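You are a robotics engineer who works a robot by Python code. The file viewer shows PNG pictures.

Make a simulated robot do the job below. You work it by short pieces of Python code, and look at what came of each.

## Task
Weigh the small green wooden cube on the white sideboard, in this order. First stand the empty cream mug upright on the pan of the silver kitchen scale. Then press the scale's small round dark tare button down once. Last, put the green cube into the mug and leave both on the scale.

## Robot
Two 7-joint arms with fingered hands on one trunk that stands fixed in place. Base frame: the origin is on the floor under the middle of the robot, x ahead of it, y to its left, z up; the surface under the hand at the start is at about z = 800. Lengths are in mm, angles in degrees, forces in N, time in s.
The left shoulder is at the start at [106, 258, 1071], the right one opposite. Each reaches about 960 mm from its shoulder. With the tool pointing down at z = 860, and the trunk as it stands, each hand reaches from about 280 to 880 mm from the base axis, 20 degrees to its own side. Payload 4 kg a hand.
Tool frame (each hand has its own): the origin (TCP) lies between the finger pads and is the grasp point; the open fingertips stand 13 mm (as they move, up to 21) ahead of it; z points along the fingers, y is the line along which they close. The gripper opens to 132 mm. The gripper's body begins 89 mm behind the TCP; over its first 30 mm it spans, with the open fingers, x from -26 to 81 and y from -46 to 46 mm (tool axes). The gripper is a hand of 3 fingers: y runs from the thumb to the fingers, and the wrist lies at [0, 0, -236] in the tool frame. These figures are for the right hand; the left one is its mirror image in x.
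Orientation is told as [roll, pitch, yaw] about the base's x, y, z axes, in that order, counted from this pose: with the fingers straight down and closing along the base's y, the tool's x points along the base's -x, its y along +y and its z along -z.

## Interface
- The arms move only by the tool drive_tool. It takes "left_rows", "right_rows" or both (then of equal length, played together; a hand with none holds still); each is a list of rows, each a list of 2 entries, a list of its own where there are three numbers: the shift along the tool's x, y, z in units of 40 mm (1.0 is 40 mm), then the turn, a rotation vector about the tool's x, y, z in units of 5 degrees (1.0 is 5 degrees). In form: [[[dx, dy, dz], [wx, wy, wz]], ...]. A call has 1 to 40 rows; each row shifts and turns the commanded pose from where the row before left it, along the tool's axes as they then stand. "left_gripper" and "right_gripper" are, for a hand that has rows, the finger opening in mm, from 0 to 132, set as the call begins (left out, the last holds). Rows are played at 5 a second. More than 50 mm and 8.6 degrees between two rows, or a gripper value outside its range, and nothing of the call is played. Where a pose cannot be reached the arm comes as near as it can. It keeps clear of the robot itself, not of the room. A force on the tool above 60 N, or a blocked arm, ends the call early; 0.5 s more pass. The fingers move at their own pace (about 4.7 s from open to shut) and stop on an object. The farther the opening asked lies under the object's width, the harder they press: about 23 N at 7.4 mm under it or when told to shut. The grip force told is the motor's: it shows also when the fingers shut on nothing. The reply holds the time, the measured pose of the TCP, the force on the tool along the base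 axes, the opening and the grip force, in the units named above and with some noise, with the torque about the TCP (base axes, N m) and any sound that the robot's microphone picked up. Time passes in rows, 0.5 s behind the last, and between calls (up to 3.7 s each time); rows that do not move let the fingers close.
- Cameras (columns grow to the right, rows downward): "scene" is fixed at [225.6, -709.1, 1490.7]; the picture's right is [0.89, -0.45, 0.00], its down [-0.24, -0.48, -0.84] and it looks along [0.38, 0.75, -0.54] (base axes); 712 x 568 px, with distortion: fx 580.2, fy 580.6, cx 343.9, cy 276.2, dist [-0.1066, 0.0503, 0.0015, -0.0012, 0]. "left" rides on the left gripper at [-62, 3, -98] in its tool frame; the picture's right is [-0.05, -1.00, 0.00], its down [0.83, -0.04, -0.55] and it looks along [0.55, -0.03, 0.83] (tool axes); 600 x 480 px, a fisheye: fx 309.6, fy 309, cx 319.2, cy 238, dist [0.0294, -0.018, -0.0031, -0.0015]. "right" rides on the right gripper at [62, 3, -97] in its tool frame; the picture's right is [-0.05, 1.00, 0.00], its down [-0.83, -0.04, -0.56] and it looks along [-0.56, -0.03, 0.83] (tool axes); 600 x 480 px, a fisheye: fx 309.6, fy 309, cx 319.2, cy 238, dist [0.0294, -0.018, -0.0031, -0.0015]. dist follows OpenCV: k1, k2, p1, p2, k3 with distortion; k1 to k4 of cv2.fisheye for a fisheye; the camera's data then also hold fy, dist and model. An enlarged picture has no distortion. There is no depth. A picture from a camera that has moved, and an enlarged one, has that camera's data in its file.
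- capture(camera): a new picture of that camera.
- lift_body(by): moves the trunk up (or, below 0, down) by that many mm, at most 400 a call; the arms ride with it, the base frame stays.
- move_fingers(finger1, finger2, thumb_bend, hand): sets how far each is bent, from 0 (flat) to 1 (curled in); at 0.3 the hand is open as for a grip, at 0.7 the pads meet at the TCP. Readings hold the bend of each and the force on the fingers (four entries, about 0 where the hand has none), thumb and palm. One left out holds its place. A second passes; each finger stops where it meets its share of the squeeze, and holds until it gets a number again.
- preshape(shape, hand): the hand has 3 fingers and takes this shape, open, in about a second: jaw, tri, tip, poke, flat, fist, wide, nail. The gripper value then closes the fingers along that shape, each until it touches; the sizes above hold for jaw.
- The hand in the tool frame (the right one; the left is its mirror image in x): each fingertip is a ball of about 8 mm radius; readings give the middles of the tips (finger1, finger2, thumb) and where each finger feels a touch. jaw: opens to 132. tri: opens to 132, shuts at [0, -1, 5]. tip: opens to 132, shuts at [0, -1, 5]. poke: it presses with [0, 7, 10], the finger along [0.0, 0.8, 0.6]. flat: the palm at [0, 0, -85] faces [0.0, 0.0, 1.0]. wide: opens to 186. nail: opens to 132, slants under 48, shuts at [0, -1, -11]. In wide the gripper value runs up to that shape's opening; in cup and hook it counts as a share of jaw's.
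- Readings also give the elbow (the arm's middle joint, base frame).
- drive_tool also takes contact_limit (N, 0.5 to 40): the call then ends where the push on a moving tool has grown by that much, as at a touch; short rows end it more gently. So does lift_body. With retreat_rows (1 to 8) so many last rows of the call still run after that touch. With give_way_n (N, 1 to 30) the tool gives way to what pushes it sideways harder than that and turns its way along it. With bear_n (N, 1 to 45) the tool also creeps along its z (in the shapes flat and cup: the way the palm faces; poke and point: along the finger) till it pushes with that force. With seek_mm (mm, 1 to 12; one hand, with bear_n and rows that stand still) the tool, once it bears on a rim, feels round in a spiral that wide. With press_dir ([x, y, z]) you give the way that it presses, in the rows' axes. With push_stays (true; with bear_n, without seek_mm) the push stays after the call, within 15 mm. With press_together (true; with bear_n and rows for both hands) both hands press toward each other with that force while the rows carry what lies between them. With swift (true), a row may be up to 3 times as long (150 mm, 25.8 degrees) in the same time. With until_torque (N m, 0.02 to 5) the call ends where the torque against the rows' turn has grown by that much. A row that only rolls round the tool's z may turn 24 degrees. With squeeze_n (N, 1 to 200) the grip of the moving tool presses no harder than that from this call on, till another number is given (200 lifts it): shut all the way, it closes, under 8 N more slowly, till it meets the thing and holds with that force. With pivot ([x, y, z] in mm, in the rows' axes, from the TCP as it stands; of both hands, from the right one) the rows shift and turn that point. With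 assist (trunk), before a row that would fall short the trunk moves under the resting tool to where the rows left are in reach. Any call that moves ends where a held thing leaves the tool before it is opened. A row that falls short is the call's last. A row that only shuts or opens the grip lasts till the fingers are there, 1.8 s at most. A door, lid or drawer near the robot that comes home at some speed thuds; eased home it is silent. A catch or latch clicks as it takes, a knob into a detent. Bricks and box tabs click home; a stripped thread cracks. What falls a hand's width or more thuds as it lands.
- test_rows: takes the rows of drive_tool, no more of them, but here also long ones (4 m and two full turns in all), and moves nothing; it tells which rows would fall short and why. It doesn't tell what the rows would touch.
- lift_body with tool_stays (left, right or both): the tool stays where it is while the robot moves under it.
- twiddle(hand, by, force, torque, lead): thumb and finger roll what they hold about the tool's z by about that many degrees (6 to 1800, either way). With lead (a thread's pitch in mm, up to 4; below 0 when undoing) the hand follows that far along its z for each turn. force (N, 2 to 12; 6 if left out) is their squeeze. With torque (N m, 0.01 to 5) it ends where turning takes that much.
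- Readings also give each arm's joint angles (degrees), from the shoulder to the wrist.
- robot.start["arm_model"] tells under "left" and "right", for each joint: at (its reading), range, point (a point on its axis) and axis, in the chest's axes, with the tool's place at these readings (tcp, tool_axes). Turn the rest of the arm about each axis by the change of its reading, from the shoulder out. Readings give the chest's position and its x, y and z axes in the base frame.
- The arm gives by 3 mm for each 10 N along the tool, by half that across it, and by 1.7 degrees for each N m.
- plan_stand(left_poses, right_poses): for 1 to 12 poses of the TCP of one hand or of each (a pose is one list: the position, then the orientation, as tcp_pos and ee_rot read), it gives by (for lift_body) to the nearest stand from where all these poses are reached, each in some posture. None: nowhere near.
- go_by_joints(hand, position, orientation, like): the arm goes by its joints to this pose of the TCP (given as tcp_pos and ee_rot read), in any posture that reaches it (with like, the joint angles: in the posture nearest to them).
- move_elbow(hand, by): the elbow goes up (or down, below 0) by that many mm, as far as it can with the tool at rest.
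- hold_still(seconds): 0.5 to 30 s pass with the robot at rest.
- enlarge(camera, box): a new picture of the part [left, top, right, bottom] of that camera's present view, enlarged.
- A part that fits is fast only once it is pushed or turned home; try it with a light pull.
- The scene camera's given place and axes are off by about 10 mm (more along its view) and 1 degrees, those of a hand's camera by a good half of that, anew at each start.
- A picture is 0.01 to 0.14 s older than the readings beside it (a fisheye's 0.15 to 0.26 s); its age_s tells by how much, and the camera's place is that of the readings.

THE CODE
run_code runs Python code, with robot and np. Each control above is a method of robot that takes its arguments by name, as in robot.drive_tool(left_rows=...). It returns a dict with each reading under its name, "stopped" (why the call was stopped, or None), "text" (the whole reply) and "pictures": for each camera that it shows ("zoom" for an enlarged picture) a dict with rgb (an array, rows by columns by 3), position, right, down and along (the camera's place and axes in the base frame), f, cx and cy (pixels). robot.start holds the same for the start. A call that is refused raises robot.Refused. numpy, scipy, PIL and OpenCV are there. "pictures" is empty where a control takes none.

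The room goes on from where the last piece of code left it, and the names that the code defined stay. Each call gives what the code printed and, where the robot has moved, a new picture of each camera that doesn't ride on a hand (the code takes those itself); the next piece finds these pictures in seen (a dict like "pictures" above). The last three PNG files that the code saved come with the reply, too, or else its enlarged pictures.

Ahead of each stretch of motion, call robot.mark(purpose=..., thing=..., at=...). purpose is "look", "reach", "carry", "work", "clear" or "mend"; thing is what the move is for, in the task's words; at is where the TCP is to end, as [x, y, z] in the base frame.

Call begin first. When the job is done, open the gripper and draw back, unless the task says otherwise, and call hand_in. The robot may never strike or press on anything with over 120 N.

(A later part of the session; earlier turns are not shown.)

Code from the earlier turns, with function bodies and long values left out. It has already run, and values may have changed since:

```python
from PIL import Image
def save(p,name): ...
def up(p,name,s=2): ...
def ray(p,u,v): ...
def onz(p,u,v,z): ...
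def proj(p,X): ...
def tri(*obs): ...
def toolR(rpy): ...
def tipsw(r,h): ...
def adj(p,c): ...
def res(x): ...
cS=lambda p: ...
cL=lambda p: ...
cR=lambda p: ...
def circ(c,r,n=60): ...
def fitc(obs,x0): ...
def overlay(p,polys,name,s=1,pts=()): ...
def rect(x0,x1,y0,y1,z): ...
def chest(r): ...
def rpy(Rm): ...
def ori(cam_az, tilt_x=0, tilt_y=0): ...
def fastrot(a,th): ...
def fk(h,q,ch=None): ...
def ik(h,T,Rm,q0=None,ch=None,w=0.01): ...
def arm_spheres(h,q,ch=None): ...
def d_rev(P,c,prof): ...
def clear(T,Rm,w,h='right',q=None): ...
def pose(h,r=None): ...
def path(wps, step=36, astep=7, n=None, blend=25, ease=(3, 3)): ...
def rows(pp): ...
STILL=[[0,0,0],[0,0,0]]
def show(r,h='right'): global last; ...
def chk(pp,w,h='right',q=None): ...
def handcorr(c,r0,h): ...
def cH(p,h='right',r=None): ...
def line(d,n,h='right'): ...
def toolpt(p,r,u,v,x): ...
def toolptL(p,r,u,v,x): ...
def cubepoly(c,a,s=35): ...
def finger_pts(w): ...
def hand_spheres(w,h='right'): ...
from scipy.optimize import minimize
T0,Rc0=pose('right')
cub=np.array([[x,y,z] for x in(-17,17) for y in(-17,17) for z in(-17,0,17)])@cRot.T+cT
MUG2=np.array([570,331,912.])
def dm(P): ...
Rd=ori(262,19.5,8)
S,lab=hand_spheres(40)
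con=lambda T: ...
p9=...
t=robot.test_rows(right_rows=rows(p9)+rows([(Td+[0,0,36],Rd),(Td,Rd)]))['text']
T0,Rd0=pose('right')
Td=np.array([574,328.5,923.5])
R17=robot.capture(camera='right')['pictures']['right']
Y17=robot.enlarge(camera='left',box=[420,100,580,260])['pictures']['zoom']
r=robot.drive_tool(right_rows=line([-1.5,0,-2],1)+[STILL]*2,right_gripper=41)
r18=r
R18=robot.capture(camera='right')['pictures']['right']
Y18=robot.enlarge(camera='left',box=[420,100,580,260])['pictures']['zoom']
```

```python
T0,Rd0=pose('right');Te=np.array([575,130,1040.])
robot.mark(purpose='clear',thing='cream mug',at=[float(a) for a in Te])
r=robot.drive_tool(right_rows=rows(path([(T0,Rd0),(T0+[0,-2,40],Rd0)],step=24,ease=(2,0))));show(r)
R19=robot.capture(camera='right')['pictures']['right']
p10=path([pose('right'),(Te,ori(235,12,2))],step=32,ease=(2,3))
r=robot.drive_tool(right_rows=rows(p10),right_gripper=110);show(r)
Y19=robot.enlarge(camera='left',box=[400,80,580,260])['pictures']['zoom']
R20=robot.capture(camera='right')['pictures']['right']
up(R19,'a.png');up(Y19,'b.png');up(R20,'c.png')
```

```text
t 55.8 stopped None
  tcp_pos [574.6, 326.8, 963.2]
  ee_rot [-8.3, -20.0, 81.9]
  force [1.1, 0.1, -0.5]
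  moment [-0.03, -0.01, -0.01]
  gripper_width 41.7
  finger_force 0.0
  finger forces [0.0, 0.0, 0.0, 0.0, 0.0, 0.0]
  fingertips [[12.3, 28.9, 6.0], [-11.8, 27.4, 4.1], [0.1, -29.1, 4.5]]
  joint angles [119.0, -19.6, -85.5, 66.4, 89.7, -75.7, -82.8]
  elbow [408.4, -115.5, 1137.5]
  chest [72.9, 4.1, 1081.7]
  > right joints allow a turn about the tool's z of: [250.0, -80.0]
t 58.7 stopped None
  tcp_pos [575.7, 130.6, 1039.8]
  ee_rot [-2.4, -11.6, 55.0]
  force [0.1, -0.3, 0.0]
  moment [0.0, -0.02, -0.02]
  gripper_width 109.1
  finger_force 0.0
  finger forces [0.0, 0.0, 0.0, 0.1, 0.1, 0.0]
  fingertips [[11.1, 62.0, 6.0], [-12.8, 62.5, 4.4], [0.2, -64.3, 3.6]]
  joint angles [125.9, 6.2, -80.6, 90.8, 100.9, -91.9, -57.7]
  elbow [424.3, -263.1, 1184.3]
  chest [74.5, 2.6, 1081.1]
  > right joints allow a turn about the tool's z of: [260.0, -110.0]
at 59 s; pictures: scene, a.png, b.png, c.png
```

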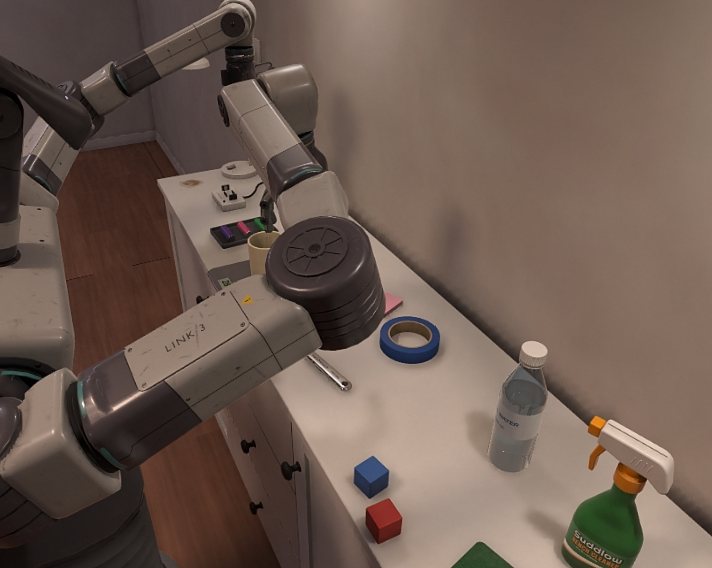

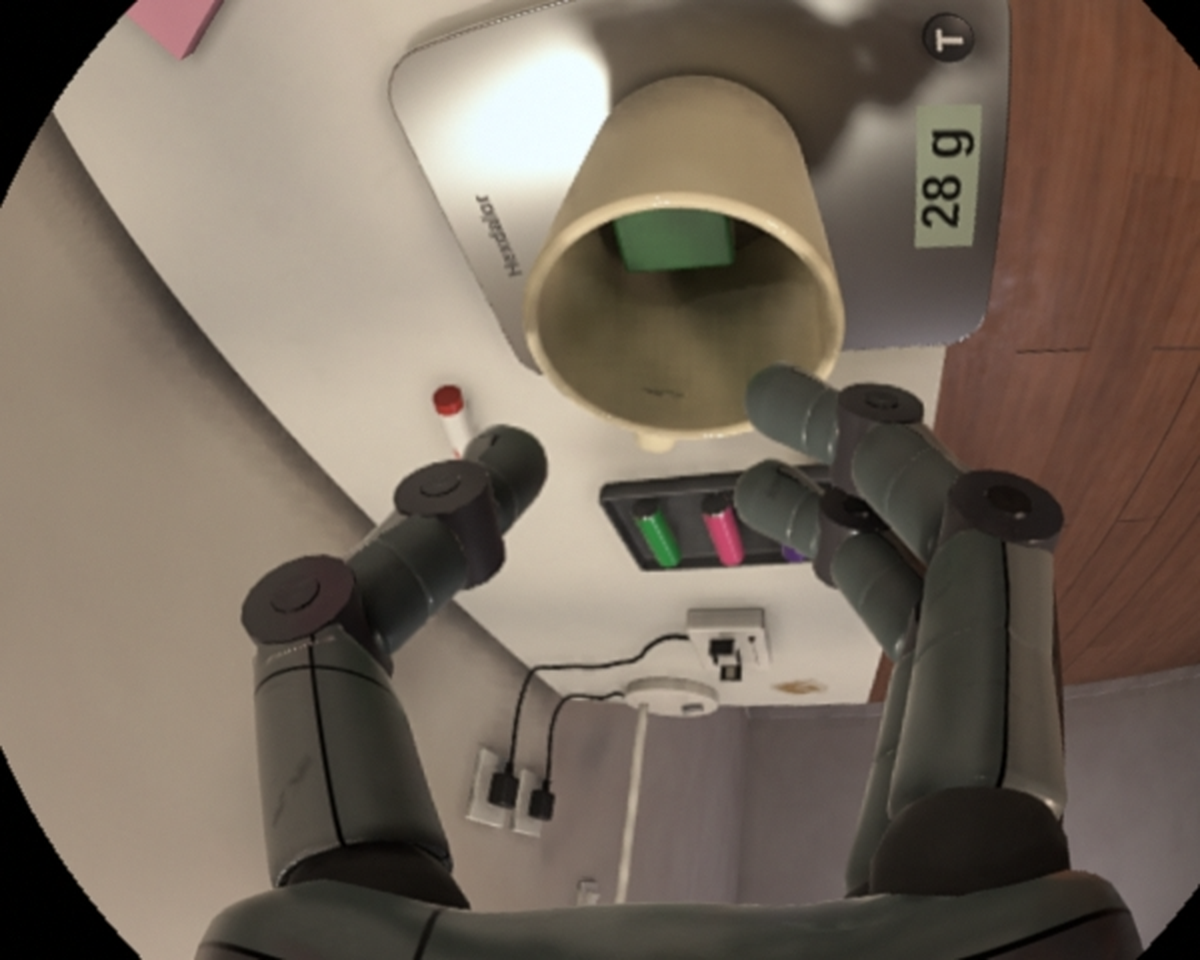

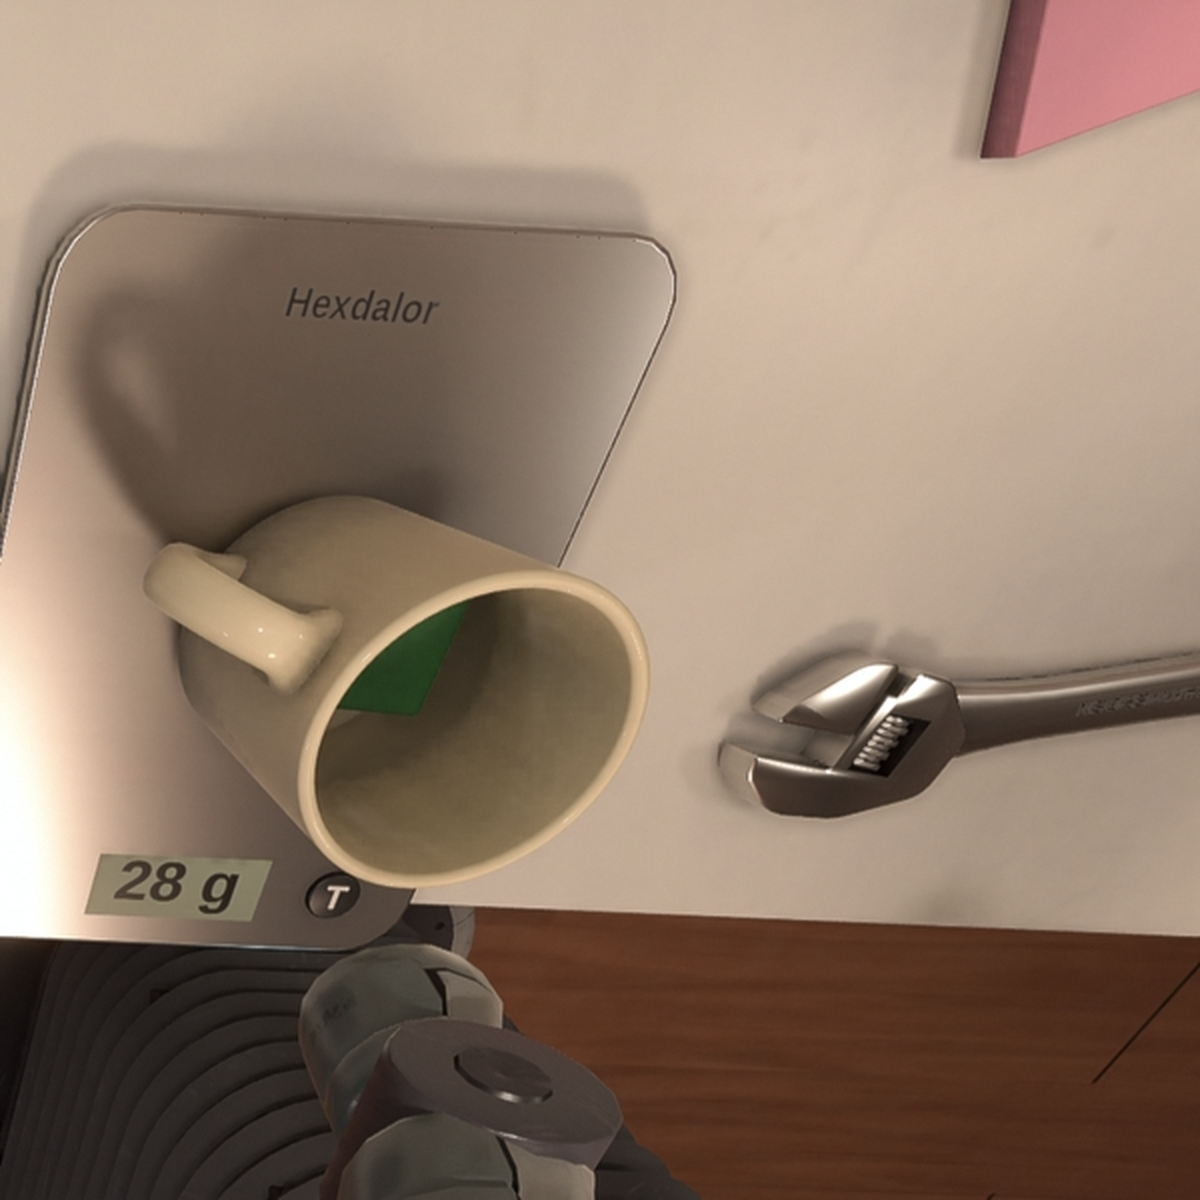

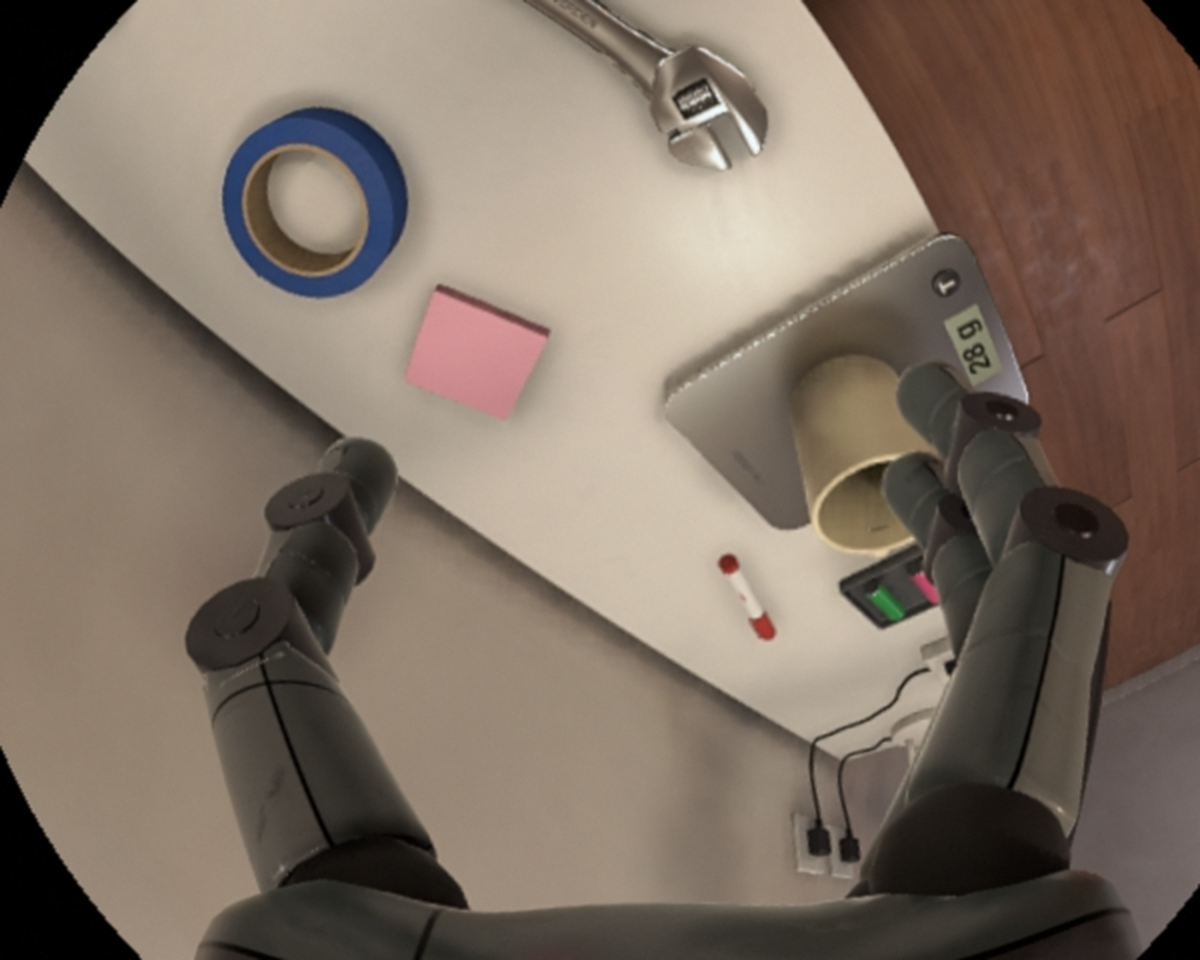

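```python
pr=cH(R18,r=r18)
for z in(855,860,870,880,890,900):
    a,b=onz(pr,588/2,420/2,z),onz(pr,730/2,405/2,z);print(z,a,b,np.linalg.norm(a-b).round(1),'L',onz(cH(Y19,'left'),418/2,715/2,z))
print(tri((pr,730/2,405/2),(R19,735/2,265/2)),tri((pr,588/2,420/2),(R19,627/2,272/2)))
Y20=robot.enlarge(camera='left',box=[460,135,540,215])['pictures']['zoom']
im=np.asarray(Y20['rgb']).astype(float);Image.fromarray((255*(im/255)**0.6).astype('uint8')).resize((1000,1000),Image.LANCZOS).save('a.png')
```

```text
855 [612.9 386.3 855. ] [563.2 384.2 855. ] 49.7 L [556.  308.1 855. ]
860 [610.4 380.9 860. ] [562.5 378.9 860. ] 47.9 L [557.7 311.4 860. ]
870 [605.3 370.2 870. ] [560.9 368.3 870. ] 44.4 L [561.  317.9 870. ]
880 [600.1 359.4 880. ] [559.4 357.7 880. ] 40.8 L [564.3 324.5 880. ]
890 [595.  348.7 890. ] [557.9 347.1 890. ] 37.2 L [567.5 331.  890. ]
900 [589.9 338.  900. ] [556.3 336.6 900. ] 33.6 L [570.8 337.5 900. ]
(array([554. , 315.3, 920.1]), [0.8, 0.8]) (array([576.2, 309.1, 926.9]), [0.0, 0.0])
at 59 s; pictures: a.png
```

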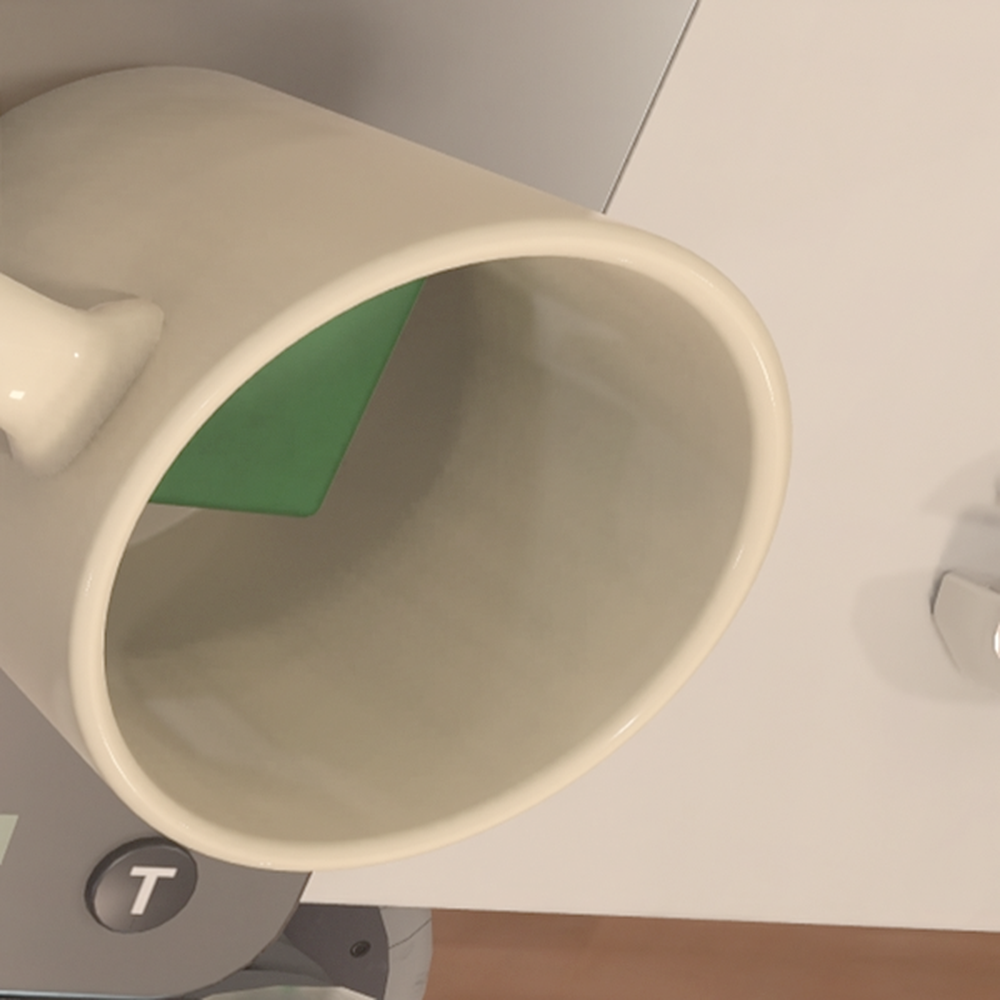

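```python
pr=cH(R19,r=r18)
for z in(855,860,870,880):
    a,b=onz(pr,626/2,273/2,z),onz(pr,736/2,266/2,z);print(z,a,b,np.linalg.norm(a-b).round(1))
```

```text
855 [595.6 354.4 855. ] [557.1 357.  855. ] 38.6
860 [594.  351.2 860. ] [556.6 353.7 860. ] 37.5
870 [591.  344.6 870. ] [555.7 347.  870. ] 35.4
880 [587.9 338.1 880. ] [554.8 340.3 880. ] 33.2
at 59 s; pictures: none, as the robot has not moved
```

Request:
hand_in()

```text
Handed in.
```

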